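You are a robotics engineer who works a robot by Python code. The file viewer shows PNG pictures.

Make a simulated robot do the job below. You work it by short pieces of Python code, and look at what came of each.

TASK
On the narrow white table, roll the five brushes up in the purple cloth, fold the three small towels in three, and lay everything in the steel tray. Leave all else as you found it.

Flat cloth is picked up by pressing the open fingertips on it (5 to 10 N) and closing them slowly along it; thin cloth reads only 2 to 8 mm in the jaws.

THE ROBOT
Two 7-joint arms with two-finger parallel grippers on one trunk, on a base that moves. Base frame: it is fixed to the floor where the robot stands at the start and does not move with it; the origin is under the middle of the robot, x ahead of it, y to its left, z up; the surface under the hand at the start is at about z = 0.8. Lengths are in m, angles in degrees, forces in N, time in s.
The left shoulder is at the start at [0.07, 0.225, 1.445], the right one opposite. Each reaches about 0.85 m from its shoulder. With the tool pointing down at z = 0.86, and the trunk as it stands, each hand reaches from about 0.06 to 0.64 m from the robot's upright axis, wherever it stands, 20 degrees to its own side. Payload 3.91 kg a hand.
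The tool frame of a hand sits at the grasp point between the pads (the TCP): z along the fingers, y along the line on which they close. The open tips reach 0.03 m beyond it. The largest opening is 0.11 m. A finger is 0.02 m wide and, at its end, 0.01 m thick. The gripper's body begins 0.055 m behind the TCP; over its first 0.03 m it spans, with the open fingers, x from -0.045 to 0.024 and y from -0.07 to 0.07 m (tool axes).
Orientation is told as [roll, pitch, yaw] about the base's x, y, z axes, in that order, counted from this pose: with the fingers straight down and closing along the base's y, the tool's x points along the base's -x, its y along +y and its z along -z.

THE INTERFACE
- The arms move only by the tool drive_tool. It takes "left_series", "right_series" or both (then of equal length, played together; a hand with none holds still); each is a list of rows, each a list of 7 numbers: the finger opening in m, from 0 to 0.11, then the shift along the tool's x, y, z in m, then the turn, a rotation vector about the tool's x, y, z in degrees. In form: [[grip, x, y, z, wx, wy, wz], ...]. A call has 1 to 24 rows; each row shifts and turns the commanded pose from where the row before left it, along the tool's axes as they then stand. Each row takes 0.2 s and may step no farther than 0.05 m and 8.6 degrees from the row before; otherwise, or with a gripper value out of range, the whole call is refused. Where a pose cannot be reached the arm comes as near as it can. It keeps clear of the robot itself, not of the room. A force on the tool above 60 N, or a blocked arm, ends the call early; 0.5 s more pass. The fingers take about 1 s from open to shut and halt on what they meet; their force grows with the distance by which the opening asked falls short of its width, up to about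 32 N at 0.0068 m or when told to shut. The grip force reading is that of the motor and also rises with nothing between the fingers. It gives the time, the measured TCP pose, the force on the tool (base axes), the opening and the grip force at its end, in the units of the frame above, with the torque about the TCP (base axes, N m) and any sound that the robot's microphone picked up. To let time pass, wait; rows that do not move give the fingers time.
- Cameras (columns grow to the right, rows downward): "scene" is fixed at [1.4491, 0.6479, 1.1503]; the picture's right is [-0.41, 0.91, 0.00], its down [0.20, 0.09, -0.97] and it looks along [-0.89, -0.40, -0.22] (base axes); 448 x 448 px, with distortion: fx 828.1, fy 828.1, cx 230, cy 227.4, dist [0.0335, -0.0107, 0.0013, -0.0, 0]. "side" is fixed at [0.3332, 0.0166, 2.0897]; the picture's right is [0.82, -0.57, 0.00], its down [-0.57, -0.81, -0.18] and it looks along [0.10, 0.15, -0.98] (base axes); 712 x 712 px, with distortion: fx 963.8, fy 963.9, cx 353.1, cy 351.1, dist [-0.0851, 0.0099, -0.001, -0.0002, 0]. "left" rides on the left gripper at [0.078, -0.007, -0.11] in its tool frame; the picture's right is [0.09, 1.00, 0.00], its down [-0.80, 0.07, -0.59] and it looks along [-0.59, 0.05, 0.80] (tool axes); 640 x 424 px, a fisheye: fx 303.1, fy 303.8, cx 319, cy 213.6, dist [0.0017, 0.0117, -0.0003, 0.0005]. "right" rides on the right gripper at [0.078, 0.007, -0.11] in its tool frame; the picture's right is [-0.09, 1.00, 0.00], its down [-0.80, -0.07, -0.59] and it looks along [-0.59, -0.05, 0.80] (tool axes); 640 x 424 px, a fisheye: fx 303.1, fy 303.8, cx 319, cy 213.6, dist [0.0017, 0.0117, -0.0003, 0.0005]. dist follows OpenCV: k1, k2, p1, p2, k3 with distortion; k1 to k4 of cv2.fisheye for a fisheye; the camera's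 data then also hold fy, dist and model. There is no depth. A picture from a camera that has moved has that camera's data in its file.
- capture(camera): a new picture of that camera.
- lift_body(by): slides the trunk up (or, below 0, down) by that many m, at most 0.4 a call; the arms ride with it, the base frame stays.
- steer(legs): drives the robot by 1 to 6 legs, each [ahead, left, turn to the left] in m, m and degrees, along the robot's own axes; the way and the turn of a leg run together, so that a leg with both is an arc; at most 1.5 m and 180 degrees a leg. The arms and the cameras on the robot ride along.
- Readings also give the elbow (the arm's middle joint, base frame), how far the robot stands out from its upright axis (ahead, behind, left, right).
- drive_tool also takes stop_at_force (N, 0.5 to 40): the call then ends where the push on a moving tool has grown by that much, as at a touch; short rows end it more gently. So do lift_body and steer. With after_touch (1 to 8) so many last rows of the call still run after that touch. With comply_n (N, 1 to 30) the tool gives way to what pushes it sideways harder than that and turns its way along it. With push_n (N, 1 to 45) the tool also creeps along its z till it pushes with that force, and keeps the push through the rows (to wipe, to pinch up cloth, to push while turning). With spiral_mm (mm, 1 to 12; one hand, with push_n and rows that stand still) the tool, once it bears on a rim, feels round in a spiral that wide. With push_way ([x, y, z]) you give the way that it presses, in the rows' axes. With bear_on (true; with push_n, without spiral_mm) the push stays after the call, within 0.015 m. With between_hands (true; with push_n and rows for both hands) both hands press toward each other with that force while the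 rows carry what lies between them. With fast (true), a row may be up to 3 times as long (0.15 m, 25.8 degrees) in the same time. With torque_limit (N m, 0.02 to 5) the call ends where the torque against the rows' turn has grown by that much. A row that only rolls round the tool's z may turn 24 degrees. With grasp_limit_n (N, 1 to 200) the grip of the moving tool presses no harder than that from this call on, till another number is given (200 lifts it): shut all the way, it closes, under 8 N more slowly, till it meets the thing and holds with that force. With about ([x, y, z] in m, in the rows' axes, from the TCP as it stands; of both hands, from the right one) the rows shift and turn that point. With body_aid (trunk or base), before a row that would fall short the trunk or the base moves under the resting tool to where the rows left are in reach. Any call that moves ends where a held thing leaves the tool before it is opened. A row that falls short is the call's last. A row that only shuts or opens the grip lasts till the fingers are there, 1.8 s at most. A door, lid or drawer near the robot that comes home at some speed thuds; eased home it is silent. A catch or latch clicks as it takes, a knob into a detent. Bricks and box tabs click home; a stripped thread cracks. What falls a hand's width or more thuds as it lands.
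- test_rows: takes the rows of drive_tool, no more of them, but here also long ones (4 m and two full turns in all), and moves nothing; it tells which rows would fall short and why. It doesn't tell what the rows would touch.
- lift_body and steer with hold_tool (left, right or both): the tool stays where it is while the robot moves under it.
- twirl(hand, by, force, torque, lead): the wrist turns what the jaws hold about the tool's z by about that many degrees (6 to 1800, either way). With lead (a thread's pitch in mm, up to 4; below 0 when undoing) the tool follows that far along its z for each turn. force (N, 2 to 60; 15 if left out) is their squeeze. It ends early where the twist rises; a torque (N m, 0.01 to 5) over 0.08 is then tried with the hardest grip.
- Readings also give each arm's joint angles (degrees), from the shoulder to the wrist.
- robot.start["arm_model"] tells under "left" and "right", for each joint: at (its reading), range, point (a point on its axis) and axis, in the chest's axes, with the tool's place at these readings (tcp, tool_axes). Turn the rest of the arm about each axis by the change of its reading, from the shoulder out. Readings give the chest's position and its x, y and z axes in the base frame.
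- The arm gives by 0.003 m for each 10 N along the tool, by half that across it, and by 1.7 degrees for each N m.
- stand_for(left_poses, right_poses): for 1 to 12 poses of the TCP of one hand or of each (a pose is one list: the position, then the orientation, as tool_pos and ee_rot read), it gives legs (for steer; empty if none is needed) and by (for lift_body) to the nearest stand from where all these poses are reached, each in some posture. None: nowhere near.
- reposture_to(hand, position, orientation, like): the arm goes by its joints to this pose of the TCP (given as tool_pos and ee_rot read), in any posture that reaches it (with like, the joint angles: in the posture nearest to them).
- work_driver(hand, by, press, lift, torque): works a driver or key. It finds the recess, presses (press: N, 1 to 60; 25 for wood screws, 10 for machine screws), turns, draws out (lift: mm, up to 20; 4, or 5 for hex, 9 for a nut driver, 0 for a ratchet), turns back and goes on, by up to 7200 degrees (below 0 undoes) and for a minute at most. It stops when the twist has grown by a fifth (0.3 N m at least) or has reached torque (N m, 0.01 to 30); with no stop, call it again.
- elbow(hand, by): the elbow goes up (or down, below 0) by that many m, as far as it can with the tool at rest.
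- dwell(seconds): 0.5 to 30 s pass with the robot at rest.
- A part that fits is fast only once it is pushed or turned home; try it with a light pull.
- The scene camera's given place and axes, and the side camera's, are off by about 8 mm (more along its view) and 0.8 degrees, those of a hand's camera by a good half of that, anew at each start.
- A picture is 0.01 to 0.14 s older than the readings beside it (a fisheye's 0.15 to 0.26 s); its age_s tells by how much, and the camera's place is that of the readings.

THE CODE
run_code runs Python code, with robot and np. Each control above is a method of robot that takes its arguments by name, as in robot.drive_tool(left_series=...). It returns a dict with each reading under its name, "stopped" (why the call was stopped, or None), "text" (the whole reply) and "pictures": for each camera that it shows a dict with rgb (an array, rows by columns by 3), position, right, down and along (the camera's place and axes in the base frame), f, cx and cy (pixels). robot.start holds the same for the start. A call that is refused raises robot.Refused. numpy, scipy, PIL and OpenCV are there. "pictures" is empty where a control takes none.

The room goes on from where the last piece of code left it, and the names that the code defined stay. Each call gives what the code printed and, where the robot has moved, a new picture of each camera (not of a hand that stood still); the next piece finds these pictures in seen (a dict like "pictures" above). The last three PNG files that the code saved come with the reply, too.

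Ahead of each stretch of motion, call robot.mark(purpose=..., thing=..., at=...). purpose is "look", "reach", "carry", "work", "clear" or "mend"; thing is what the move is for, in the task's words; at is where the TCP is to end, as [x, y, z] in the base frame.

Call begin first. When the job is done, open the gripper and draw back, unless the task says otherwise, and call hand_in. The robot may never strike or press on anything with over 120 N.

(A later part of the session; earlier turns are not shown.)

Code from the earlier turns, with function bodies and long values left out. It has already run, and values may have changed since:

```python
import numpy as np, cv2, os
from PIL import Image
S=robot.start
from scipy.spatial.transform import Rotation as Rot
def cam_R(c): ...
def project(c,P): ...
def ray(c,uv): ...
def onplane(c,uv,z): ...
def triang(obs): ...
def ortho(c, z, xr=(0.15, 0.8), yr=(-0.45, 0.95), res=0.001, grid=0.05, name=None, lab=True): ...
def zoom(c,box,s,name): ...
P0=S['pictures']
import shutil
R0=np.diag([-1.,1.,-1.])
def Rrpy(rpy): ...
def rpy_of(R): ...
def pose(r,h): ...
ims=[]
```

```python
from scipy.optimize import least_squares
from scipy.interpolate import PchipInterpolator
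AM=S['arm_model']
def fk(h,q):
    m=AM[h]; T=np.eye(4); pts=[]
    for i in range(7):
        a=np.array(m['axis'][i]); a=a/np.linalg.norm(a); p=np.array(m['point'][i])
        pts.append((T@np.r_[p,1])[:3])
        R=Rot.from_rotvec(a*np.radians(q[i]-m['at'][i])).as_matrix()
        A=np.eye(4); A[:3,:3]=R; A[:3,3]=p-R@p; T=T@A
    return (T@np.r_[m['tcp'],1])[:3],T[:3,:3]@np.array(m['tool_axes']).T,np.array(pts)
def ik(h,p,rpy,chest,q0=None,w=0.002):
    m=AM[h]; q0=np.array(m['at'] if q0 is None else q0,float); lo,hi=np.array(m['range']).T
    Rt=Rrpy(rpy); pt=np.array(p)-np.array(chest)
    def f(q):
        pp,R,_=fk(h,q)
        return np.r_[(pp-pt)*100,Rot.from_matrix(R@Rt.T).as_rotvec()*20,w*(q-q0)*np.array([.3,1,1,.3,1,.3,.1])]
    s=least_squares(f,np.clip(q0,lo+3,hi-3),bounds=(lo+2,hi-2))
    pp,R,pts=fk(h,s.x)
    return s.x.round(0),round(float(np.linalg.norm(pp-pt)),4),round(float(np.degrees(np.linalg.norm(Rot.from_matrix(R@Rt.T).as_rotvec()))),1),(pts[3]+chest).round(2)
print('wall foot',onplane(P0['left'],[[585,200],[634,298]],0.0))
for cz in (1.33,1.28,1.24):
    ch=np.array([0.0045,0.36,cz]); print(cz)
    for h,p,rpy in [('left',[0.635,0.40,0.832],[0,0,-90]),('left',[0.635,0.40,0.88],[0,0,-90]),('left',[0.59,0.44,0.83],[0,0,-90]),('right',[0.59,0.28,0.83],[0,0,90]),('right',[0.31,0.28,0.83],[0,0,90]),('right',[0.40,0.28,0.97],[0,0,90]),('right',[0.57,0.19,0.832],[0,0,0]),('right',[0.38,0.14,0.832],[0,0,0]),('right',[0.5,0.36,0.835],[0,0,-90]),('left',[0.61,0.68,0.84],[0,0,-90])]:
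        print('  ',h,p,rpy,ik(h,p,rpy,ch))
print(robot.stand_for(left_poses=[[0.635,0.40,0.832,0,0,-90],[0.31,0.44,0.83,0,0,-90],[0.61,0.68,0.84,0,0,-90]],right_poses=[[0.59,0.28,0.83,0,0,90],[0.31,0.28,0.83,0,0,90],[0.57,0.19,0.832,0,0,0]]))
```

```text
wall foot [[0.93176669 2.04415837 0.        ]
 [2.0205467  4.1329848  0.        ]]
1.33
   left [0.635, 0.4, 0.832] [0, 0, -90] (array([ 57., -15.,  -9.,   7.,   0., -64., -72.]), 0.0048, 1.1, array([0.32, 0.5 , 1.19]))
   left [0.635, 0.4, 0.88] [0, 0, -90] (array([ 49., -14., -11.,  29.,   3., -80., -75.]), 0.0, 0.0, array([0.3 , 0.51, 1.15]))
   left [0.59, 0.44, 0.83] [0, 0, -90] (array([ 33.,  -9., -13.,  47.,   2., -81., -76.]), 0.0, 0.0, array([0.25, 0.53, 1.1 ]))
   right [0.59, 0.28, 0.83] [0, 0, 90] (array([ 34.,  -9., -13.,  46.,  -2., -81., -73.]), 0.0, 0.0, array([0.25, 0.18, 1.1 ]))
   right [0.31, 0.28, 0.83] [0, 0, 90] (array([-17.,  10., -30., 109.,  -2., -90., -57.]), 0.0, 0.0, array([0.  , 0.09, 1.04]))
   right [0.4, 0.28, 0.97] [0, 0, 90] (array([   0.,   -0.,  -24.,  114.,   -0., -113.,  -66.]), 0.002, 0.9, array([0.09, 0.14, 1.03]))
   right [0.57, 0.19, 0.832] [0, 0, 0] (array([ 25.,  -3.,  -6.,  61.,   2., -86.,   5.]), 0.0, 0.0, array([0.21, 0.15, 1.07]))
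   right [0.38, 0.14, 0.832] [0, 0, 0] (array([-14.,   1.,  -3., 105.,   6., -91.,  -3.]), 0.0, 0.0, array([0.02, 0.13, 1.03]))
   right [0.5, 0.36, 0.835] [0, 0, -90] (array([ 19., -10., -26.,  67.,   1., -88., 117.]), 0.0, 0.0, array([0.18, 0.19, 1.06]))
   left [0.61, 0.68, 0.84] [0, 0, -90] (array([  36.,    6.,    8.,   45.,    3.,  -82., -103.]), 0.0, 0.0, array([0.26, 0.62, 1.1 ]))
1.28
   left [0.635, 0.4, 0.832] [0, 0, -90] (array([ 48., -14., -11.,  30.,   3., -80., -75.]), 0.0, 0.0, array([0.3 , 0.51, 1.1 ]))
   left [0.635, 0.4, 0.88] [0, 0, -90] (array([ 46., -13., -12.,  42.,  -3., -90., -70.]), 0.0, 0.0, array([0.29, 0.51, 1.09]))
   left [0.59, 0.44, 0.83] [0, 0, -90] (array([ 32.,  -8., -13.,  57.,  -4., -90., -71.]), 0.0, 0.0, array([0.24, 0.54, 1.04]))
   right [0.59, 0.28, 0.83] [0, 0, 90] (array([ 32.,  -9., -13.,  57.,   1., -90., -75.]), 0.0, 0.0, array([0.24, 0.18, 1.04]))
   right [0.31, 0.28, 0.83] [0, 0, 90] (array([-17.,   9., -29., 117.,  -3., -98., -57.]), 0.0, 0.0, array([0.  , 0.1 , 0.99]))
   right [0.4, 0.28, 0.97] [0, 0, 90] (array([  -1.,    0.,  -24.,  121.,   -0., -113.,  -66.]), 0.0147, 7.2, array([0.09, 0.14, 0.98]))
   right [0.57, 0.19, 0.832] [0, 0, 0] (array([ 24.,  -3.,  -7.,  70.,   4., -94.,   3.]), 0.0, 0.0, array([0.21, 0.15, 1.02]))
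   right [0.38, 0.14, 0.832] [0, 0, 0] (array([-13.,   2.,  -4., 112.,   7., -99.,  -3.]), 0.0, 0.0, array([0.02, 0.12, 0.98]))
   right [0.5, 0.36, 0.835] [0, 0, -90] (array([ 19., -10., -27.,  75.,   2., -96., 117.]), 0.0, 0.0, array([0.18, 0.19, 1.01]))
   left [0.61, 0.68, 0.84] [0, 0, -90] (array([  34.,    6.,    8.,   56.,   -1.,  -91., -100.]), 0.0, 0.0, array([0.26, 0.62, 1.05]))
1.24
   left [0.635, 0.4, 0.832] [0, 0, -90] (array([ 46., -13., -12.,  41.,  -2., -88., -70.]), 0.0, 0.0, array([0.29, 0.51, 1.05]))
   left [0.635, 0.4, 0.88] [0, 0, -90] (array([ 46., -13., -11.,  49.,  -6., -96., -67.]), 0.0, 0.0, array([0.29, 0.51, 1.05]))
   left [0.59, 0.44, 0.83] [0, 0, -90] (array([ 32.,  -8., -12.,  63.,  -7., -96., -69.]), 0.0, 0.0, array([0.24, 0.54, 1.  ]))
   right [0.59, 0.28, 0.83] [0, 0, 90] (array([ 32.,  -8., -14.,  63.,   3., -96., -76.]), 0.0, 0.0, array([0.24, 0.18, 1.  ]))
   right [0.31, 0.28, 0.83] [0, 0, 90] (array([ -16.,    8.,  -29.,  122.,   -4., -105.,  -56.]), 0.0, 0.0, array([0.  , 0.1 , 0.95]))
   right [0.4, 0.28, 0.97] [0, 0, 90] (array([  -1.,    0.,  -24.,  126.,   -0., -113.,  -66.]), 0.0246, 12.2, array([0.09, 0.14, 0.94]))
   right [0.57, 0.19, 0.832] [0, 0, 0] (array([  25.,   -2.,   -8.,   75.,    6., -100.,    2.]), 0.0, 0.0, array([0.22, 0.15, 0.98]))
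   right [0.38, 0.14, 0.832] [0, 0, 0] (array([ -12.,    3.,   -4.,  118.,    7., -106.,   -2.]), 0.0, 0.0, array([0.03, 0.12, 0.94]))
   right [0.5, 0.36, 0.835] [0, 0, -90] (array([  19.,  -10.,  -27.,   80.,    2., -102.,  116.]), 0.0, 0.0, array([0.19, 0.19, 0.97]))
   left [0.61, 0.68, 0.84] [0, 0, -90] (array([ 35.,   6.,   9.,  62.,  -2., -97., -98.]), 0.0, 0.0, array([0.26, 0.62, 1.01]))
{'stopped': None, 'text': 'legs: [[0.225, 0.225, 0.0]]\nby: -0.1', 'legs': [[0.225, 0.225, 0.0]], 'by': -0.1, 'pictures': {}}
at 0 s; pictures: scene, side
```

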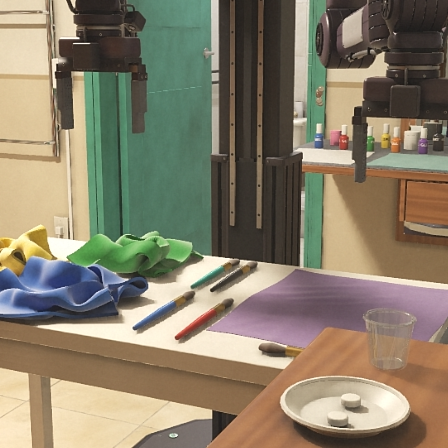

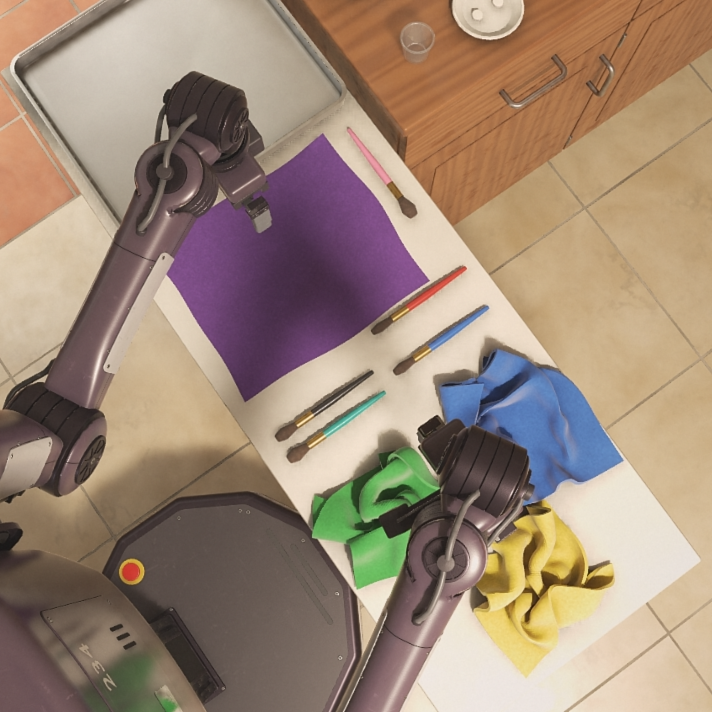

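```python
ST={'r':S}
LOG=[]
def brief(r,hs=('left','right')):
    for h in hs:
        print(h[0].upper(),np.round(r[h+'_tool_pos'],4),r[h+'_ee_rot'],'F',r[h+'_force'],'w',r[h+'_gripper_width'],'gf',r[h+'_grip_force'],'q',np.round(r[h+'_joint angles']).astype(int))
    print(' t',r['clock'],'stopped',r['stopped'],'base',r['robot x, y, heading'],'chest z',r['chest position'][2])
    known=set(S.keys())
    for k in r:
        if k not in known: print('  ',k,r[k])
def keep(r):
    ST['r']=r; LOG.append(r); return r
robot.mark(purpose='reach',thing='the five brushes and the purple cloth',at=[0.50,0.35,0.95])
r=keep(robot.steer(legs=[[0.06,0.36,0]])); print(r['text']); print(r['pictures'].keys())
V1={k:robot.capture(camera=k)['pictures'][k] for k in ('left','right','side','scene')}; V1r=r
r=keep(robot.lift_body(by=-0.10)); brief(r)
```

```text
clock: 3.2
left_tool_pos: [0.498, 0.7942, 1.0006]
left_ee_rot: [-0.2, 0.1, -0.1]
left_force: [0.9, -0.1, -2.8]
left_moment: [0.19, 0.0, -0.01]
left_gripper_width: 0.11
left_grip_force: 0.0
left_joint angles: [6.4, 3.9, 28.8, 92.5, 2.3, -99.9, -31.3]
left_elbow: [0.182, 0.617, 1.15]
right_tool_pos: [0.5045, 0.3513, 1.0493]
right_ee_rot: [-0.1, 0.1, -0.1]
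right_force: [0.2, -0.5, 0.0]
right_moment: [0.24, -0.14, 0.01]
right_gripper_width: 0.11
right_grip_force: 0.0
right_joint angles: [9.6, -5.4, -29.5, 96.1, 0.1, -107.0, 29.8]
right_elbow: [0.197, 0.175, 1.154]
trunk travel left (down, up): [-0.94, 0.0]
robot x, y, heading: [0.058, 0.3586, -0.4]
stands out: [0.5, 0.26, 0.5, 0.28]
chest position: [0.0653, 0.3655, 1.4448]
chest axes: [[1.0, -0.0026, -0.0032], [0.0026, 1.0, -0.0018], [0.0032, 0.0018, 1.0]]
dict_keys([])
L [0.4979 0.7941 0.9014] [-0.1, 0.1, -0.1] F [1.3, -0.5, -3.8] w 0.11 gf 0.1 q [   7    4   29   92    2 -100  -31]
R [0.5042 0.3511 0.9499] [-0.1, 0.1, -0.1] F [0.0, -1.8, 1.4] w 0.11 gf 0.0 q [  10   -5  -30   96    1 -107   30]
 t 5.0 stopped None base [0.058, 0.3585, -0.5] chest z 1.3447
at 5 s; pictures: scene, right, left, side
```

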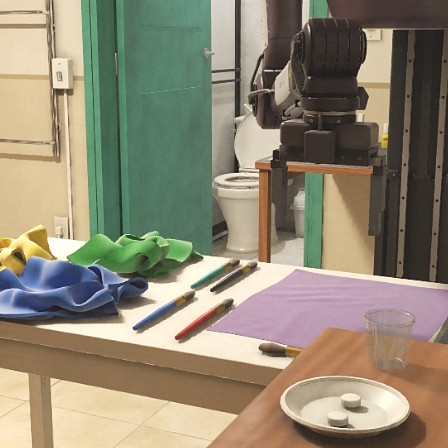

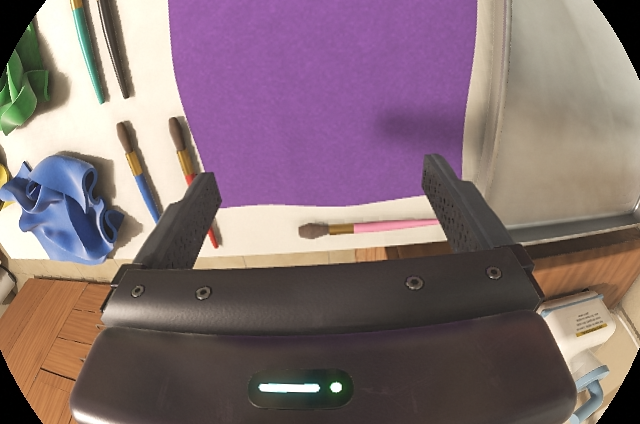

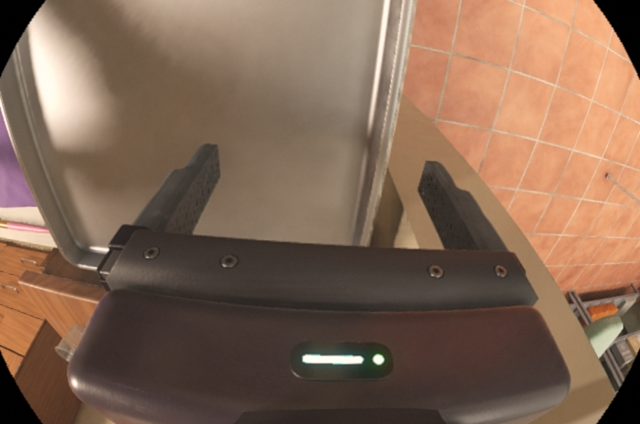

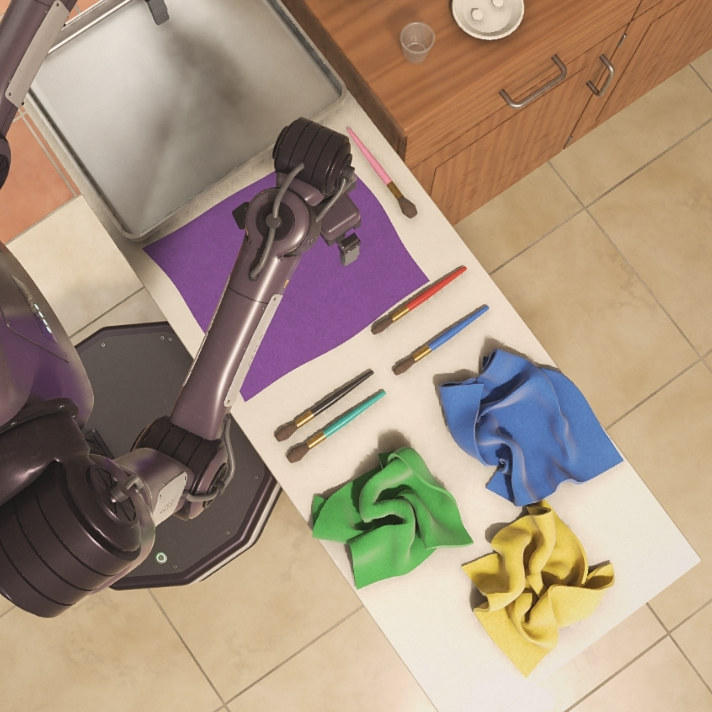

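```python
V2=dict(seen); V2r=ST['r']
views=[('left',P0['left'],S),('right',P0['right'],S),('right',V1['right'],V1r),('right',V2['right'],V2r),('left',V1['left'],V1r),('side',P0['side'],None),('side',V2['side'],None),('scene',V2['scene'],None)]
feat={'f_black':([0.345,0.171,0.807],'gold'),'f_teal':([0.343,0.139,0.807],'gold'),'f_blue':([0.527,0.153,0.807],'gold'),'f_red':([0.535,0.217,0.807],'gold'),'f_pink':([0.635,0.365,0.807],'gold'),
 'c_fr':([0.597,0.232,0.802],'c'),'c_fl':([0.598,0.495,0.802],'c'),'c_nr':([0.296,0.238,0.802],'c'),'c_nl':([0.30,0.49,0.802],'c')}
def patch(c,p,half=0.03,res=0.0004):
    return ortho(c,p[2],xr=(p[0]-half,p[0]+half),yr=(p[1]-half,p[1]+half),res=res,grid=0)[:150,:150]
rows=[]
for n,c,r in views:
    row=[]
    for k,(p,t) in feat.items():
        p=np.array(p)+([0.014,0,0] if n=='side' else 0)
        im=patch(c,p).copy(); cv2.drawMarker(im,(75,75),(0,255,255),cv2.MARKER_CROSS,8,1); row.append(im)
    rows.append(np.hstack(row))
Image.fromarray(np.vstack(rows)).save('z1.png')
```

```text
at 5 s; pictures: z1.png
```

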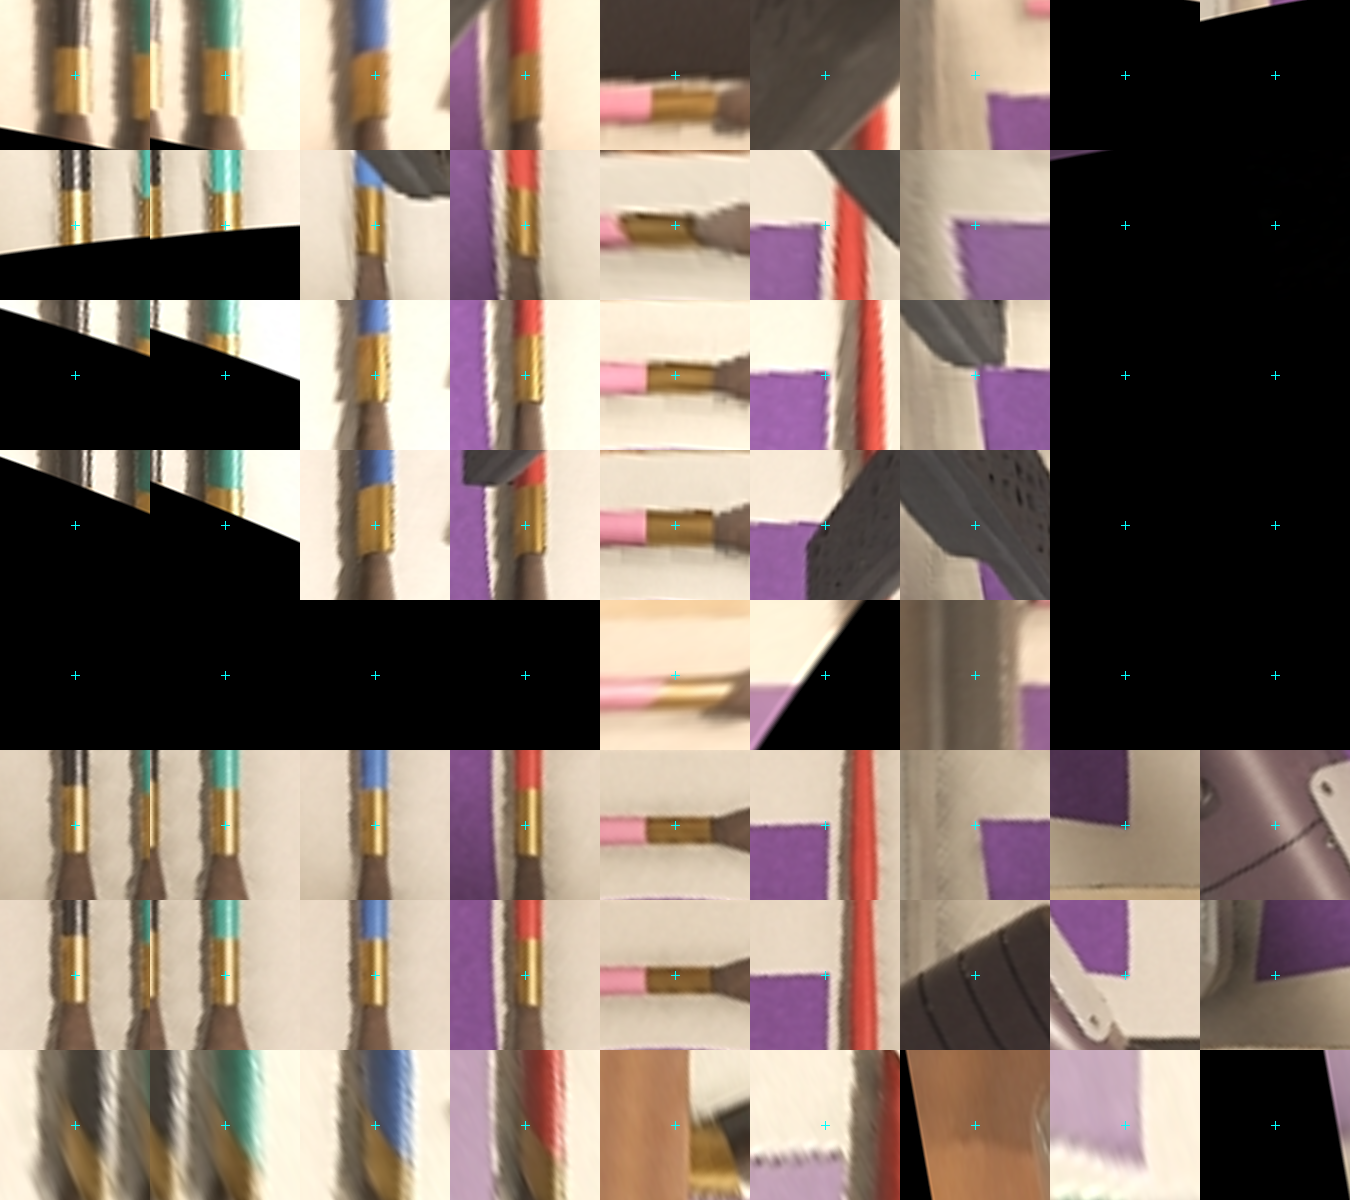

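```python
fk_=list(feat.keys())
man={0:{'f_black':(72,81),'f_teal':(223,81),'f_blue':(371,86),'f_red':(525,86),'f_pink':(684,104),'c_fl':(989,94)},
1:{'f_blue':(371,221),'f_red':(523,221),'f_pink':(658,230),'c_fr':(820,225),'c_fl':(949,220)},
2:{'f_blue':(375,368),'f_red':(528,368),'f_pink':(680,378),'c_fr':(829,371),'c_fl':(977,367)},
3:{'f_blue':(377,518),'f_red':(530,519),'f_pink':(680,527)},
4:{'f_pink':(688,694),'c_fl':(1018,686)},
5:{'f_black':(75,819),'f_teal':(225,821),'f_blue':(374,823),'f_red':(529,822),'f_pink':(679,831),'c_fr':(829,823),'c_fl':(979,820),'c_nr':(1129,826)},
6:{'c_nl':(1256,982)},7:{'c_fr':(841,1153),'c_nr':(1145,1168)}}
OBS=[]  # (camname, cam, featname, uv, sigma)
for i,d in man.items():
    n,c,r=views[i]
    for k,(u,v) in d.items():
        p=np.array(feat[k][0])+([0.014,0,0] if n=='side' else 0); j=fk_.index(k)
        q=p+np.array([-(v-150*i-75)*0.0004,-(u-150*j-75)*0.0004,0])
        OBS.append((n,c,k,project(c,q)[0],0.7))
for k,(u,v) in {'f_teal':(681,199),'f_black':(737,207),'f_blue':(538,301),'f_red':(660,324)}.items():
    OBS.append(('scene',V2['scene'],k,np.array([(u+.5)/3-.5,(v+.5)/3-.5+200]),1.0))
FING={'left':[(271,101),(281,222),(1103,163),(1072,281)],'right':[(252,210),(287,323),(1097,138),(1087,262)]}
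CAL={k:np.zeros(6) for k in ('left','right','side','scene')}
def fix(c,name,cal=None):
    v=CAL[name] if cal is None else cal
    R=cam_R(c); d=dict(c); R2=Rot.from_rotvec(v[3:]).as_matrix()@R
    d['position']=c['position']+R.T@v[:3]; d['right'],d['down'],d['along']=R2
    return d
def solveBA(verbose=True):
    names=['left','right','side','scene']; fn=sorted({o[2] for o in OBS})
    x0=np.r_[np.zeros(24),np.concatenate([feat[k][0] for k in fn]),0.055,0.01,0.802,0.805]
    def res(x):
        cal={n:x[6*i:6*i+6] for i,n in enumerate(names)}; F={k:x[24+3*i:27+3*i] for i,k in enumerate(fn)}; ho,hw,zc,zf=x[-4:]
        out=[]
        for n,c,k,uv,s in OBS: out+=list((project(fix(c,n,cal[n]),F[k])[0]-uv)/s)
        for h in FING:
            p,R=pose(S,h); pts=np.array([[hw,-ho,.03],[-hw,-ho,.03],[hw,ho,.03],[-hw,ho,.03]])
            uv=(np.array(FING[h])/4-.5)+[150,120]
            out+=list(((project(fix(P0[h],h,cal[h]),p+pts@R.T)-uv)/0.8).ravel())
        for n in names:
            sp,sr=(0.003,np.radians(0.35)) if n in('left','right') else (0.007,np.radians(0.6))
            out+=list(cal[n][:3]/sp)+list(cal[n][3:]/sr)
        for k in fn:
            if k.startswith('c_'): out.append((F[k][2]-zc)/0.0005)
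            if k.startswith('f_'): out.append((F[k][2]-zf)/0.0007)
        out+=[(ho-0.055)/0.001,(hw-0.01)/0.001,(zf-zc-0.005)/0.002]
        return np.array(out)
    s=least_squares(res,x0); x=s.x
    for i,n in enumerate(names): CAL[n]=x[6*i:6*i+6]
    F={k:x[24+3*i:27+3*i] for i,k in enumerate(fn)}
    if verbose:
        print('rms',np.sqrt(np.mean(s.fun**2)),x[-4:].round(4))
        for n in names: print(n,(CAL[n][:3]*1000).round(1),np.degrees(CAL[n][3:]).round(2))
        for k in fn: print(k,F[k].round(4))
    return F
FE=solveBA()
def cam(n,src=None): return fix((src or seen)[n],n)
ortho(cam('side'),0.806,xr=(0.25,0.70),yr=(0.08,0.55),res=0.0004,grid=0.02,name='z1.png');
ortho(cam('side'),0.81,xr=(0.25,0.70),yr=(-0.30,0.15),res=0.0004,grid=0.05,name='z2.png');
```

```text
rms 0.8691756239189616 [0.056  0.0093 0.8051 0.808 ]
left [-3.3  3.9  0.3] [ 0.32 -0.4  -0.3 ]
right [1.4 0.6 1.9] [-0.39  0.44 -0.17]
side [-3.5 -1.2  9.7] [ 0.4   0.36 -0.  ]
scene [-1.4 -2.7 -1.9] [0.29 0.08 0.51]
c_fl [0.5962 0.4884 0.8062]
c_fr [0.5955 0.2296 0.8043]
c_nl [0.2981 0.4943 0.8051]
c_nr [0.2972 0.2352 0.805 ]
f_black [0.3478 0.1722 0.8078]
f_blue [0.5271 0.1535 0.8079]
f_pink [0.6304 0.3617 0.8083]
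f_red [0.5352 0.2159 0.8081]
f_teal [0.3455 0.1403 0.8078]
at 5 s; pictures: z1.png, z2.png
```

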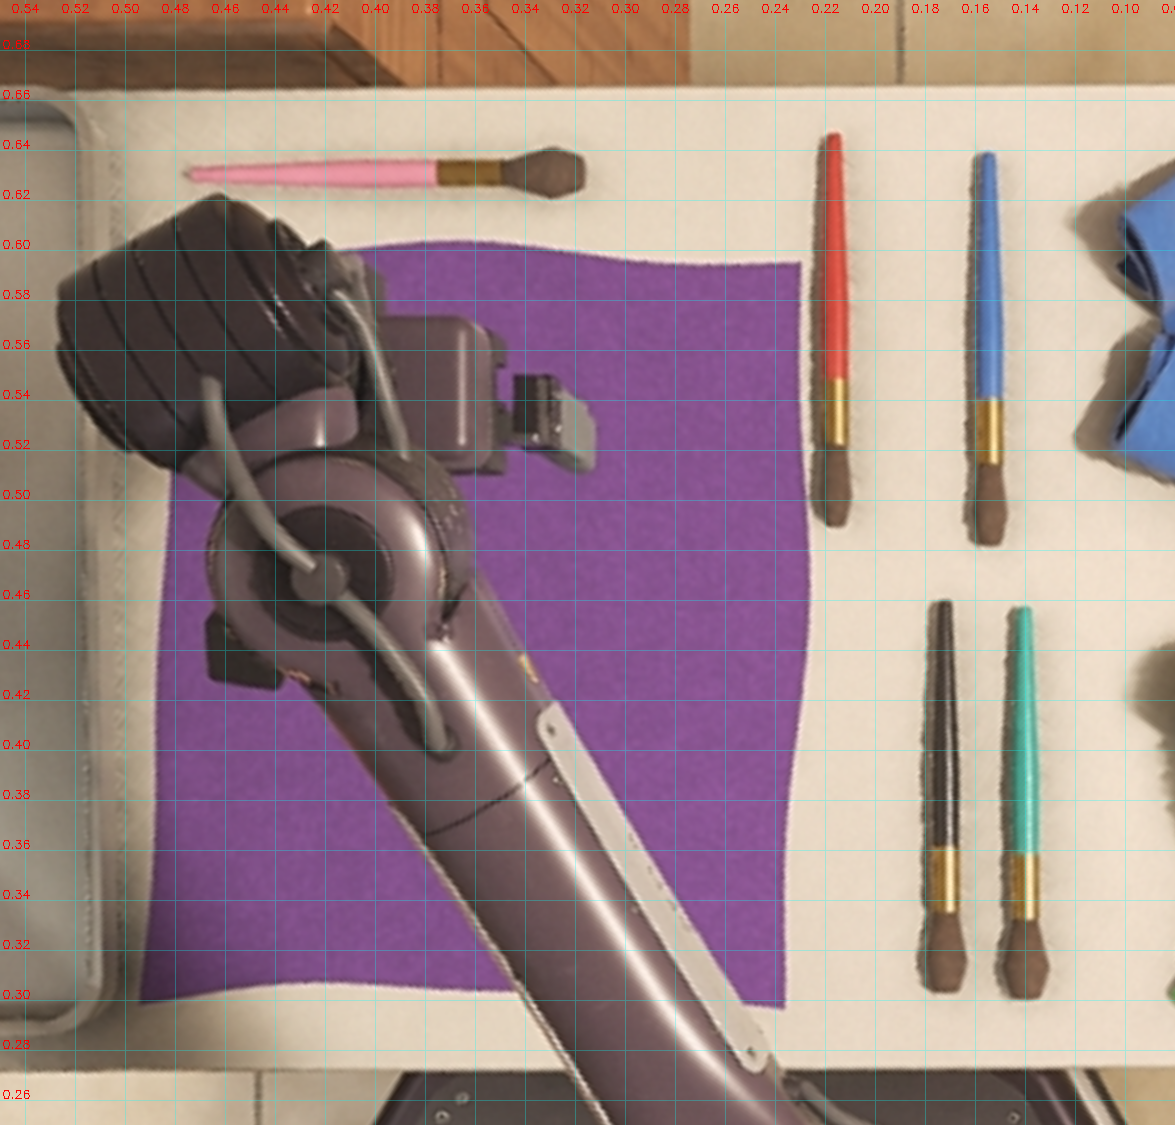

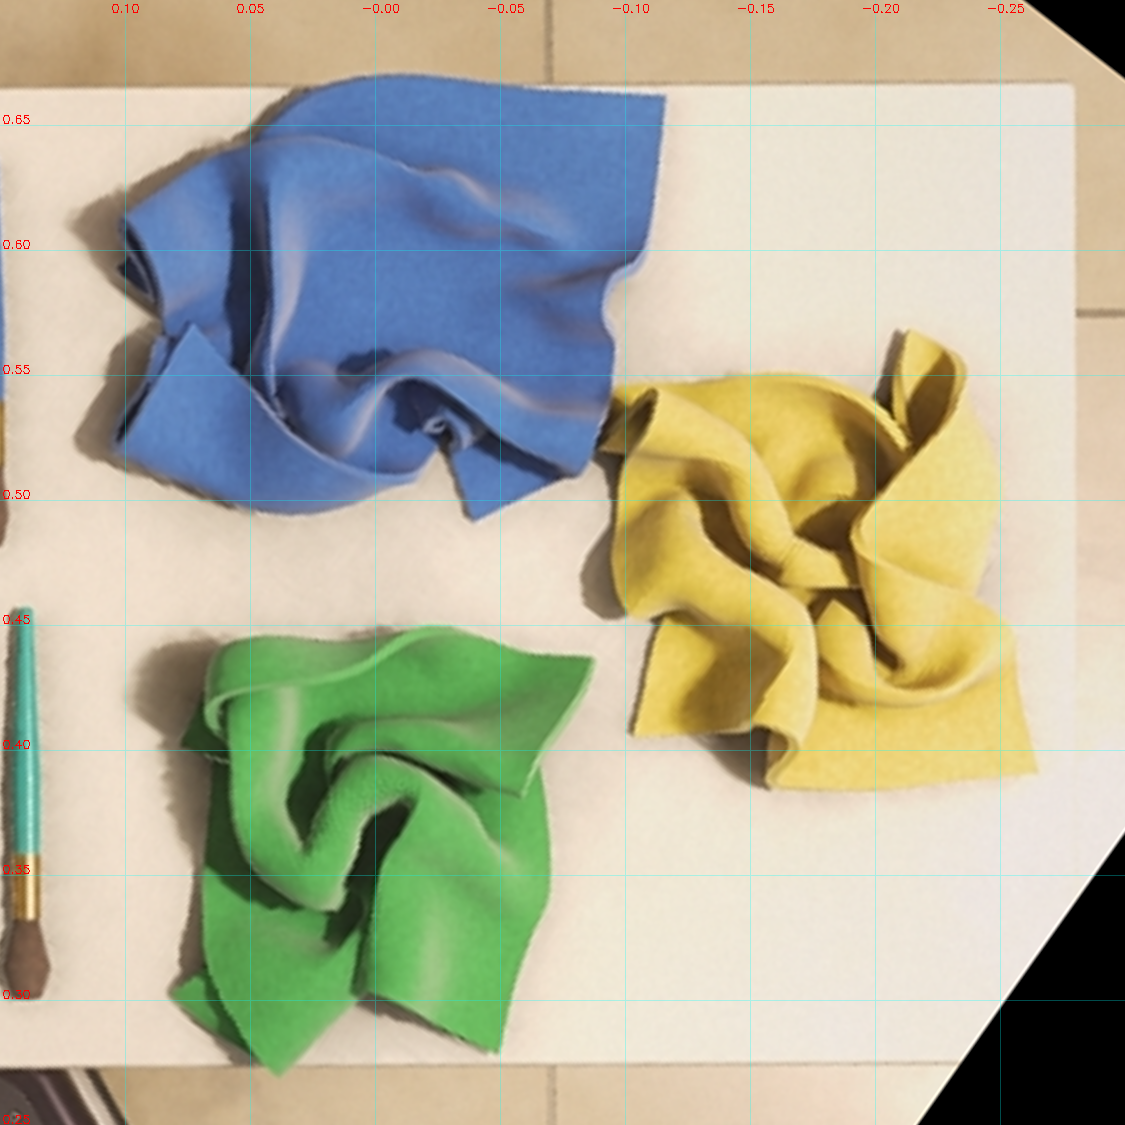

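```python
zoom(V2['side'],(330,60,470,200),7,'z1.png')
print(triang([(cam('scene'),(326,327)),(cam('side'),(407,139))]))
a=ortho(fix(V1['left'],'left'),0.83,xr=(0.25,0.75),yr=(0.45,0.95),res=0.0008,grid=0.05)
b=ortho(fix(P0['left'],'left'),0.83,xr=(0.25,0.75),yr=(0.45,0.95),res=0.0008,grid=0.05)
c=ortho(cam('side'),0.83,xr=(0.25,0.75),yr=(0.45,0.95),res=0.0008,grid=0.05)
d=ortho(fix(P0['side'],'side'),0.83,xr=(0.25,0.75),yr=(0.45,0.95),res=0.0008,grid=0.05)
Image.fromarray(np.vstack([np.hstack([a,b]),np.hstack([c,d])])).save('z2.png')
```

```text
(array([0.67332997, 0.40037349, 0.85849264]), [0.0035373087177969866, 0.0035373087177970083])
at 5 s; pictures: z1.png, z2.png
```

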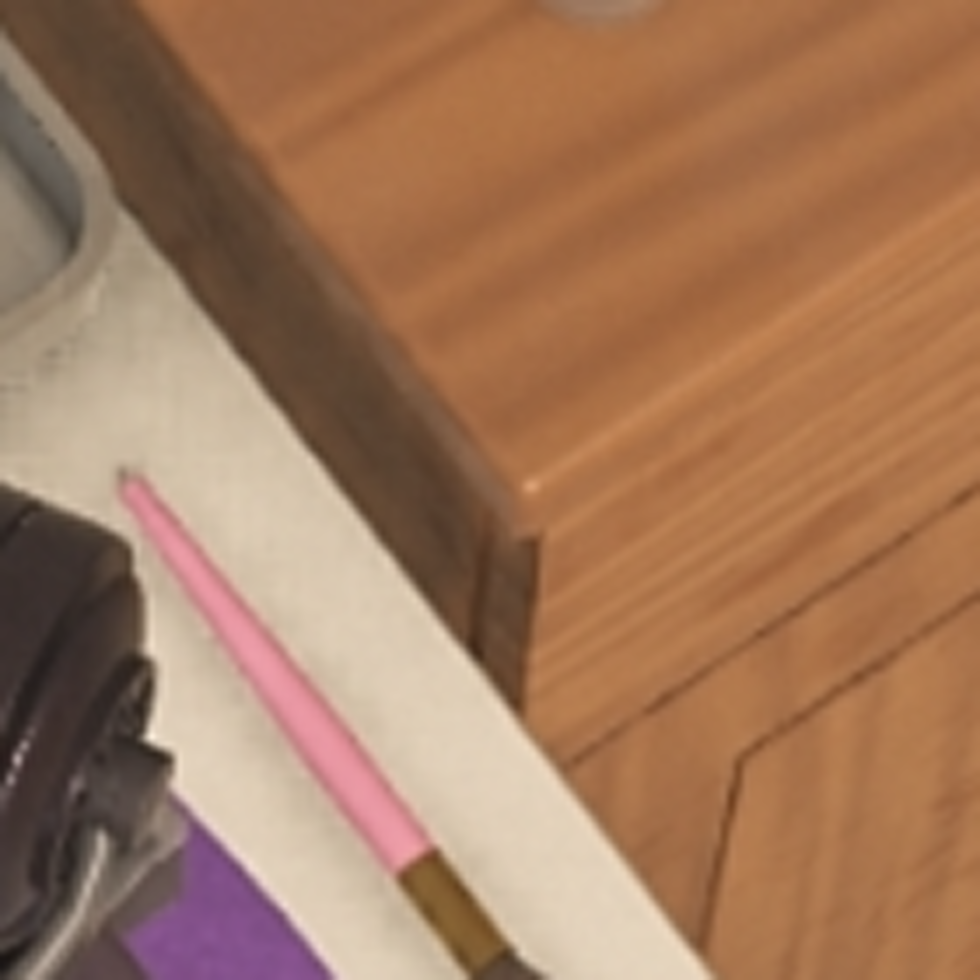

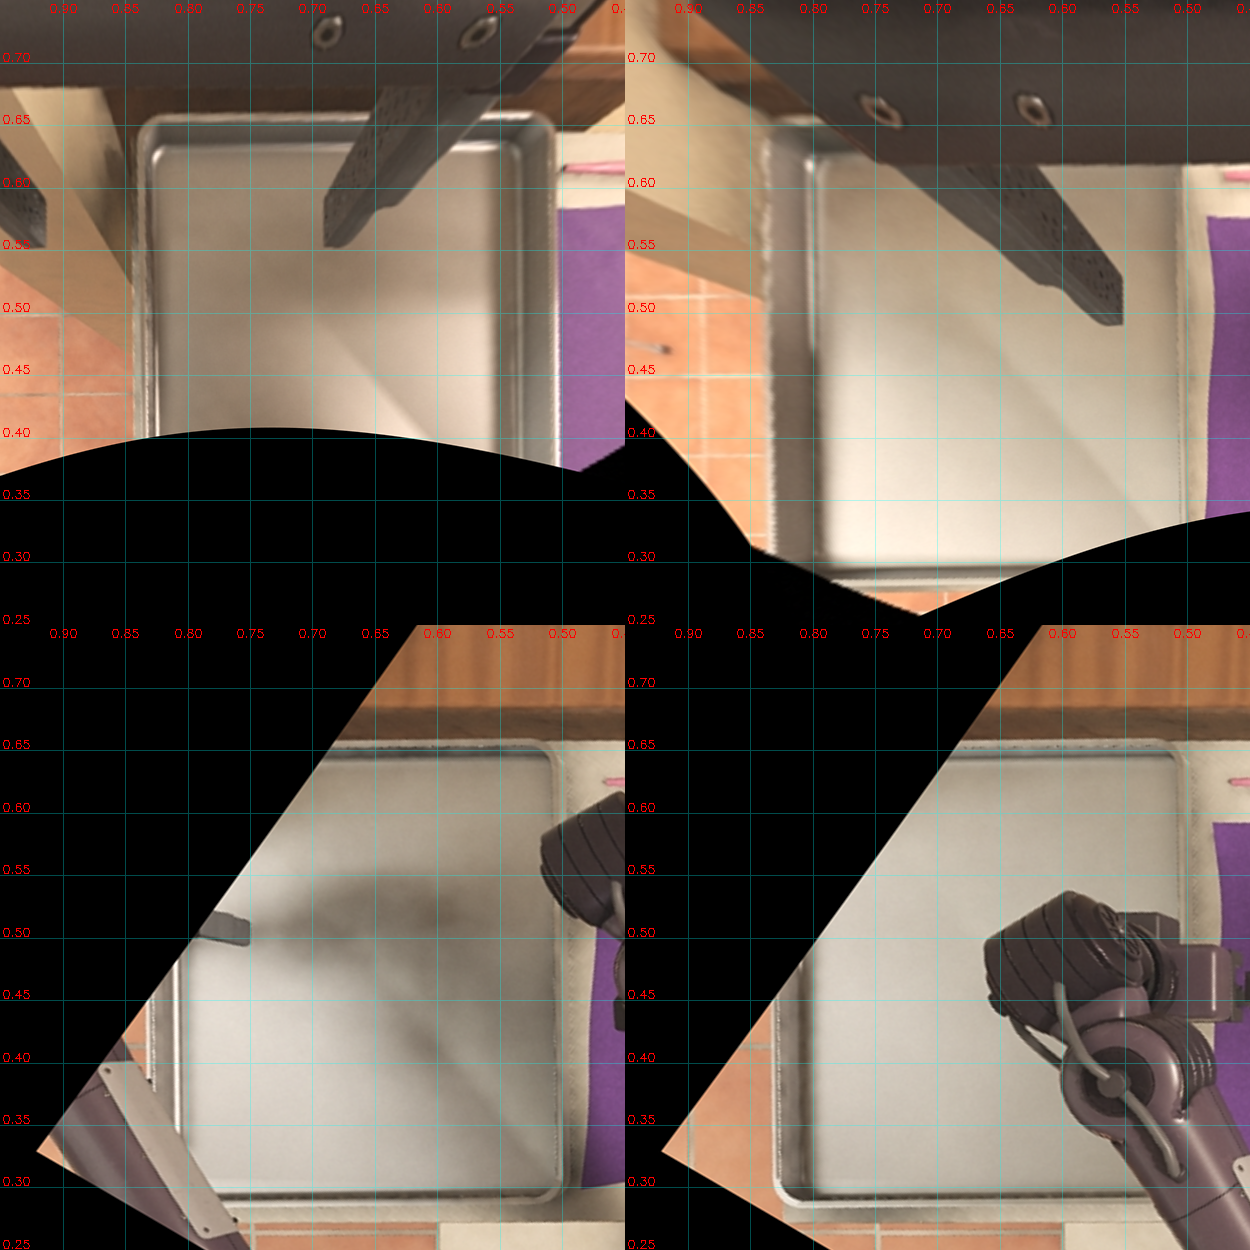

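```python
GRIP={'left':0.11,'right':0.11}
def cur(h):
    r=ST['r']; return np.array(r[h+'_tool_pos'],float),np.array(r[h+'_ee_rot'],float)
def rounded(pts,r):
    pts=[np.array(p,float) for p in pts]; out=[pts[0]]
    for i in range(1,len(pts)-1):
        a,b,c=pts[i-1:i+2]; la,lc=np.linalg.norm(a-b),np.linalg.norm(c-b)
        da=min(r,la*(0.95 if i==1 else 0.5)); dc=min(r,lc*(0.95 if i==len(pts)-2 else 0.5))
        p0=b+(a-b)/max(la,1e-9)*da; p2=b+(c-b)/max(lc,1e-9)*dc
        for t in np.linspace(0,1,15): out.append((1-t)**2*p0+2*t*(1-t)*b+t*t*p2)
    out.append(pts[-1]); return np.array(out)
def law(t,a=0.3,b=0.3):
    tt=np.linspace(0,1,401); v=np.ones_like(tt)
    if a>0: v=np.minimum(v,np.sin(np.pi/2*np.minimum(tt/a,1)))
    if b>0: v=np.minimum(v,np.sin(np.pi/2*np.minimum((1-tt)/b,1)))
    s=np.r_[0,np.cumsum((v[1:]+v[:-1])/2)]; return np.interp(t,tt,s/s[-1])
class Seg:
    def __init__(s,h,vias,rpy=None,grip=None,rot=(0,1),r=0.05,ease=(0.3,0.35),start=None,gat=0.0,win=(0,1)):
        s.h=h; p0,e0=cur(h) if start is None else (np.array(start[0],float),np.array(start[1],float))
        s.P=rounded([p0]+list(vias),r); d=np.r_[0,np.cumsum(np.linalg.norm(np.diff(s.P,axis=0),axis=1))]
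        s.L=d[-1]; s.d=d/max(d[-1],1e-9); s.R0=Rrpy(e0); s.R1=s.R0 if rpy is None else (rpy if np.ndim(rpy)==2 else Rrpy(rpy))
        s.rv=Rot.from_matrix(s.R1@s.R0.T).as_rotvec(); s.rot=rot; s.ease=ease; s.grip=grip; s.gat=gat; s.win=win
    def at(s,t):
        t=float(np.clip((t-s.win[0])/(s.win[1]-s.win[0]),0,1))
        u=law(t,*s.ease); p=np.array([np.interp(u,s.d,s.P[:,i]) for i in range(3)])
        w=law(np.clip((t-s.rot[0])/(s.rot[1]-s.rot[0]),0,1),0.2,0.2)
        g=GRIP[s.h] if (s.grip is None or t<s.gat) else s.grip
        return p,Rot.from_rotvec(s.rv*w).as_matrix()@s.R0,g
    def seq(s,n): return [s.at((i+1)/n) for i in range(n)]
    def need(s,v,w=8.2):
        for n in range(2,200):
            q=[s.at(0)]+s.seq(n)
            if max(np.linalg.norm(b[0]-a[0]) for a,b in zip(q,q[1:]))<=v and max(np.degrees(Rot.from_matrix(b[1]@a[1].T).magnitude()) for a,b in zip(q,q[1:]))<=w: return n
def torows(h,seq):
    p,e=cur(h); R=Rrpy(e); rows=[]
    for q,Q,g in seq:
        rows.append([float(g)]+[float(x) for x in R.T@(q-p)]+[float(x) for x in Rot.from_matrix(R.T@Q).as_rotvec(degrees=True)]); p,R=q,Q
    return rows
def play(seqs,test=False,quiet=False,**kw):
    n=len(next(iter(seqs.values())))
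    if test:
        t=robot.test_rows(**{h+'_series':torows(h,s[:24]) for h,s in seqs.items()}); print('TEST',n,t['text']); return t
    for i in range(0,n,24):
        r=keep(robot.drive_tool(**{h+'_series':torows(h,s[i:i+24]) for h,s in seqs.items()},**kw))
        for h,s in seqs.items(): GRIP[h]=s[min(i+24,n)-1][2]
        if r['stopped']: break
    if not quiet:
        brief(r,list(seqs))
        for h,s in seqs.items(): print('   miss',h,((np.array(r[h+'_tool_pos'])-s[-1][0])*1000).round(1))
    return r
def go(*segs,v=0.04,n=None,tail=None,**kw):
    n=n or max(s.need(v) for s in segs)
    seqs={s.h:s.seq(n) for s in segs}
    if tail:
        for h in seqs:
            p,R,g=seqs[h][-1]
            for t in tail: 
                g=t.get(h,g) if isinstance(t,dict) else (g if t is None else t); seqs[h].append((p,R,g))
    return play(seqs,**kw)
def setgrip(d,n=1,**kw):
    r=keep(robot.drive_tool(**{h+'_series':[[g,0,0,0,0,0,0]]*n for h,g in d.items()},**kw)); GRIP.update(d); brief(r,list(d)); return r
sl=Seg('left',[[0.52,0.62,0.925],[0.6305,0.387,0.92],[0.6305,0.387,0.875]],rpy=[0,0,-90],grip=0.028,rot=(0.05,0.9),r=0.08)
sr=Seg('right',[[0.371,0.139,0.93],[0.371,0.139,0.875]],rpy=[0,0,0],grip=0.028,r=0.08)
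go(sl,sr,test=True)
robot.mark(purpose='reach',thing='pink brush (left hand) and teal brush (right hand)',at=[0.6305,0.387,0.875])
r=go(sl,sr); print(r['text']); print(r['pictures'].keys())
```

```text
TEST 16 right hand would fall short: row 6, 8, 9, 10, 11 (row 6: the arm would meet the robot's body; short by 0.01 m and 0.0 degrees; another posture of the arm reaches the last pose; with body_aid the robot looks for a place from which the rows are in reach)
L [0.5202 0.6363 0.9207] [-0.2, 0.1, -32.7] F [-0.8, -1.1, -2.7] w 0.0283 gf 0.1 q [   3   -1   10  101   -7 -104  -35]
R [0.4567 0.2745 0.943 ] [-0.2, 0.1, -0.1] F [1.8, -1.2, -0.1] w 0.0285 gf 0.0 q [  -4   -3  -18  111  -14 -108   31]
 t 7.8 stopped None base [0.058, 0.3585, -0.5] chest z 1.3452
   right hand out of reach, approached as far as the arm can row 6 (row 6: the arm would meet the robot's body; short by 0.01 m and 0.0 degrees)
   left joints allow a turn about the tool's z of [110.0, 0.0]
   right joints allow a turn about the tool's z of [180.0, 0.0]
   miss left [-110.3  249.3   45.7]
   miss right [ 85.7 135.5  68. ]
clock: 7.8
left_tool_pos: [0.5202, 0.6363, 0.9207]
left_ee_rot: [-0.2, 0.1, -32.7]
left_force: [-0.8, -1.1, -2.7]
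left_moment: [0.2, -0.26, 0.01]
left_gripper_width: 0.0283
left_grip_force: 0.1
left_joint angles: [3.2, -1.3, 9.9, 100.7, -7.4, -103.8, -35.2]
left_elbow: [0.167, 0.584, 1.047]
right_tool_pos: [0.4567, 0.2745, 0.943]
right_ee_rot: [-0.2, 0.1, -0.1]
right_force: [1.8, -1.2, -0.1]
right_moment: [0.14, 0.19, 0.12]
right_gripper_width: 0.0285
right_grip_force: 0.0
right_joint angles: [-4.4, -3.0, -17.7, 110.7, -14.5, -107.9, 31.1]
right_elbow: [0.126, 0.16, 1.046]
right hand out of reach, approached as far as the arm can: row 6 (row 6: the arm would meet the robot's body; short by 0.01 m and 0.0 degrees)
left joints allow a turn about the tool's z of: [110.0, 0.0]
right joints allow a turn about the tool's z of: [180.0, 0.0]
trunk travel left (down, up): [-0.84, 0.1]
robot x, y, heading: [0.058, 0.3585, -0.5]
stands out: [0.51, 0.26, 0.34, 0.28]
chest position: [0.0644, 0.3636, 1.3452]
chest axes: [[1.0, -0.0028, -0.0028], [0.0027, 1.0, -0.0006], [0.0028, 0.0006, 1.0]]
dict_keys([])
at 8 s; pictures: scene, right, left, side
```

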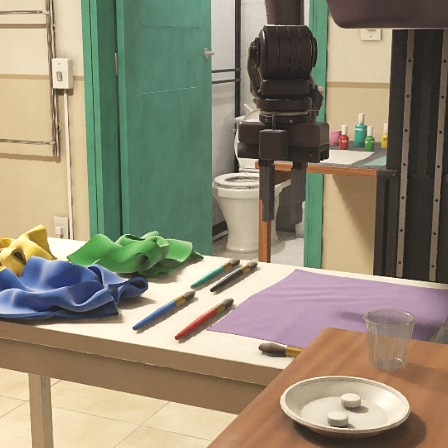

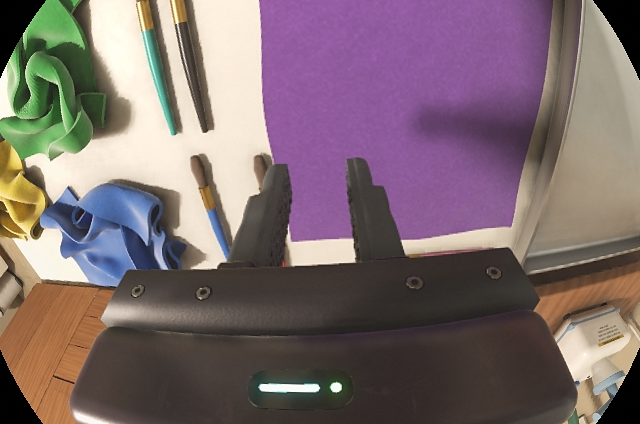

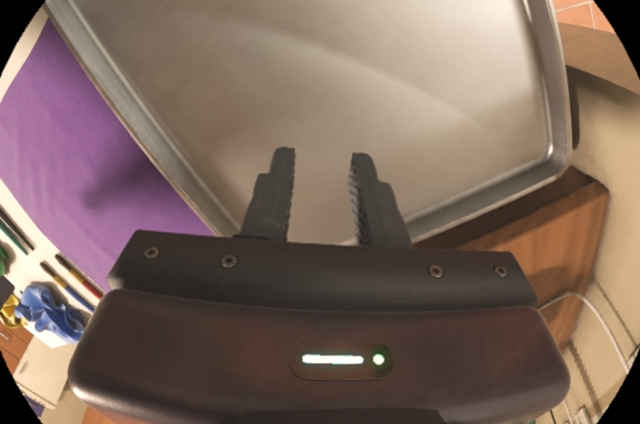

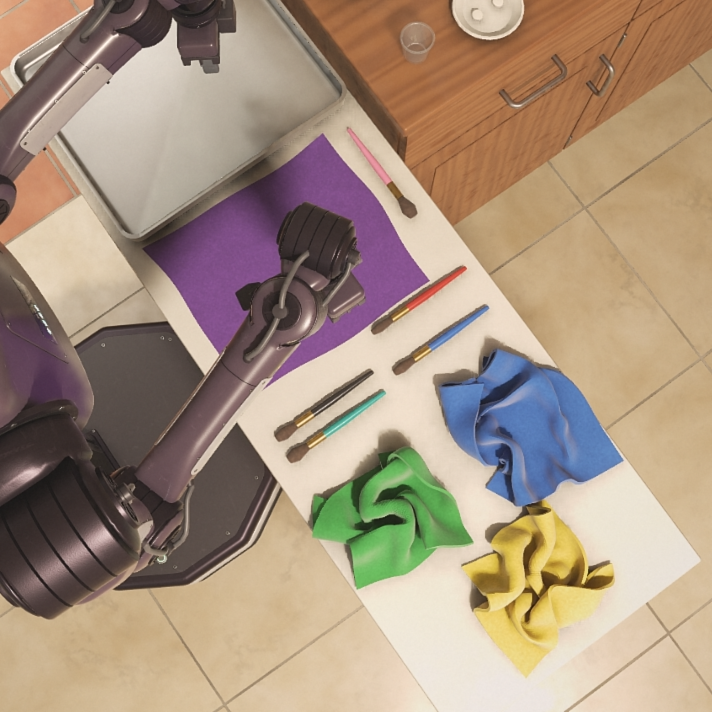

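```python
V3=dict(seen); V3r=ST['r']
def check(seqs):
    t=robot.test_rows(**{h+'_series':torows(h,s[:24]) for h,s in seqs.items()}); return t['text']
sl=Seg('left',[[0.6305,0.387,0.92],[0.6305,0.387,0.875]],rpy=[0,0,-90],rot=(0.0,0.9),r=0.08)
print(check({'left':sl.seq(12)}))
for name,vias,rpy in [('direct',[[0.371,0.139,0.92],[0.371,0.139,0.875]],[0,0,0]),('low',[[0.42,0.19,0.88],[0.371,0.139,0.875]],[0,0,0]),('side first',[[0.44,0.14,0.90],[0.371,0.139,0.875]],[0,0,0]),('side first2',[[0.45,0.16,0.89],[0.371,0.139,0.875],[0.371,0.139,0.835]],[0,0,0])]:
    print(name,check({'right':Seg('right',vias,rpy=rpy,r=0.08).seq(12)}))
```

```text
every row is in reach
direct right hand would fall short: row 4, 5, 6, 7, 8 (row 4: the arm would meet the robot's body; short by 0.008 m and 0.0 degrees; another posture of the arm reaches the last pose; with body_aid the robot looks for a place from which the rows are in reach)
low every row is in reach
side first right hand would fall short: row 4, 5, 6 (row 4: the arm would meet the robot's body; short by 0.009 m and 0.0 degrees; another posture of the arm reaches the last pose; with body_aid the robot looks for a place from which the rows are in reach)
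side first2 every row is in reach
at 8 s; pictures: scene, side
```

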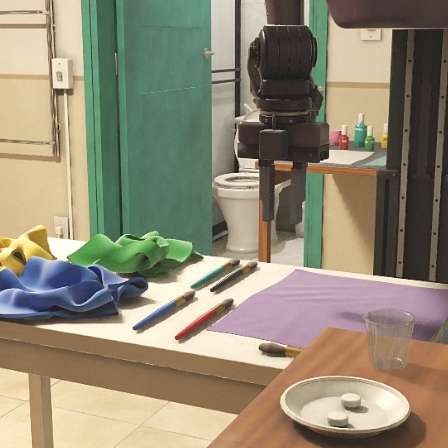

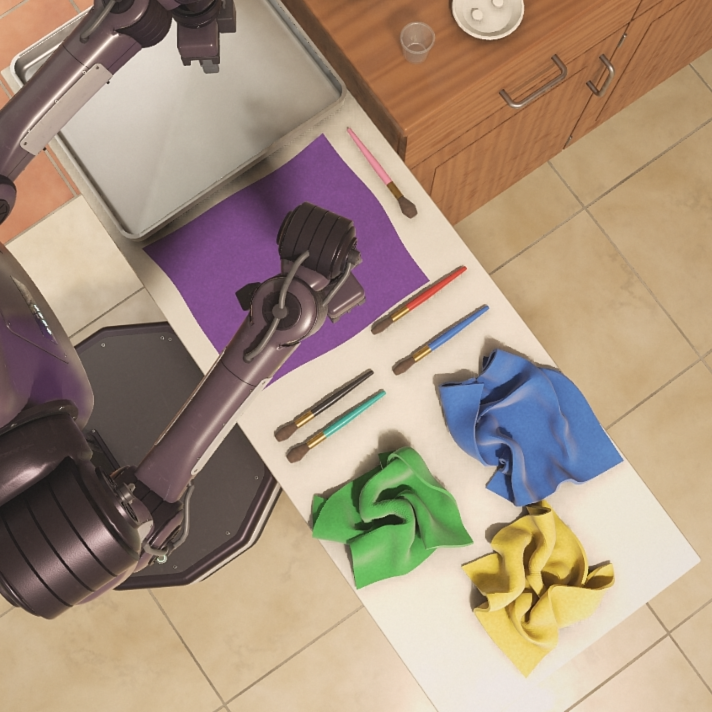

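```python
class Short(Exception): pass
def play(seqs,test=False,quiet=False,force=False,**kw):
    n=len(next(iter(seqs.values())))
    for i in range(0,n,24):
        rows={h+'_series':torows(h,s[i:i+24]) for h,s in seqs.items()}
        t=robot.test_rows(**rows)['text']
        if test: print('TEST',n,t); return t
        if 'every row is in reach' not in t and not force: raise Short(t)
        r=keep(robot.drive_tool(**rows,**kw))
        for h,s in seqs.items(): GRIP[h]=s[min(i+24,n)-1][2]
        if r['stopped'] or any('out of reach' in k for k in r): break
    if not quiet:
        brief(r,list(seqs))
        for h,s in seqs.items(): print('   miss',h,((np.array(r[h+'_tool_pos'])-s[-1][0])*1000).round(1))
    return r
sl=Seg('left',[[0.6305,0.387,0.92],[0.6305,0.387,0.868]],rpy=[0,0,-90],rot=(0.0,0.9),r=0.08)
sr=Seg('right',[[0.42,0.19,0.88],[0.371,0.139,0.868]],rpy=[0,0,0],r=0.08)
r=go(sl,sr)
def snap(n): return fix(robot.capture(camera=n)['pictures'][n],n)
def near(n,c,z,half=0.1,res=0.0004,grid=0.02,C=None):
    return ortho(C or snap(n),z,xr=(c[0]-half,c[0]+half),yr=(c[1]-half,c[1]+half),res=res,grid=grid)[:int(2*half/res),:int(2*half/res)]
Image.fromarray(np.hstack([near('left',(0.63,0.39),0.808),near('right',(0.375,0.15),0.808)])).save('z1.png')
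```

```text
L [0.6311 0.3873 0.8687] [0.2, 0.2, -90.0] F [-0.6, -0.5, -1.8] w 0.0283 gf 0.0 q [ 32  -9 -18  53 -20 -86 -50]
R [0.3705 0.14   0.8677] [0.1, 0.1, -0.1] F [1.3, -0.8, 0.5] w 0.0285 gf 0.1 q [-27  -3   5 119 -18 -92  13]
 t 10.8 stopped None base [0.058, 0.3585, -0.5] chest z 1.3452
   left joints allow a turn about the tool's z of [240.0, -30.0]
   right joints allow a turn about the tool's z of [220.0, -80.0]
   miss left [0.6 0.3 0.7]
   miss right [-0.5  1.  -0.3]
at 11 s; pictures: scene, right, left, side, z1.png
```

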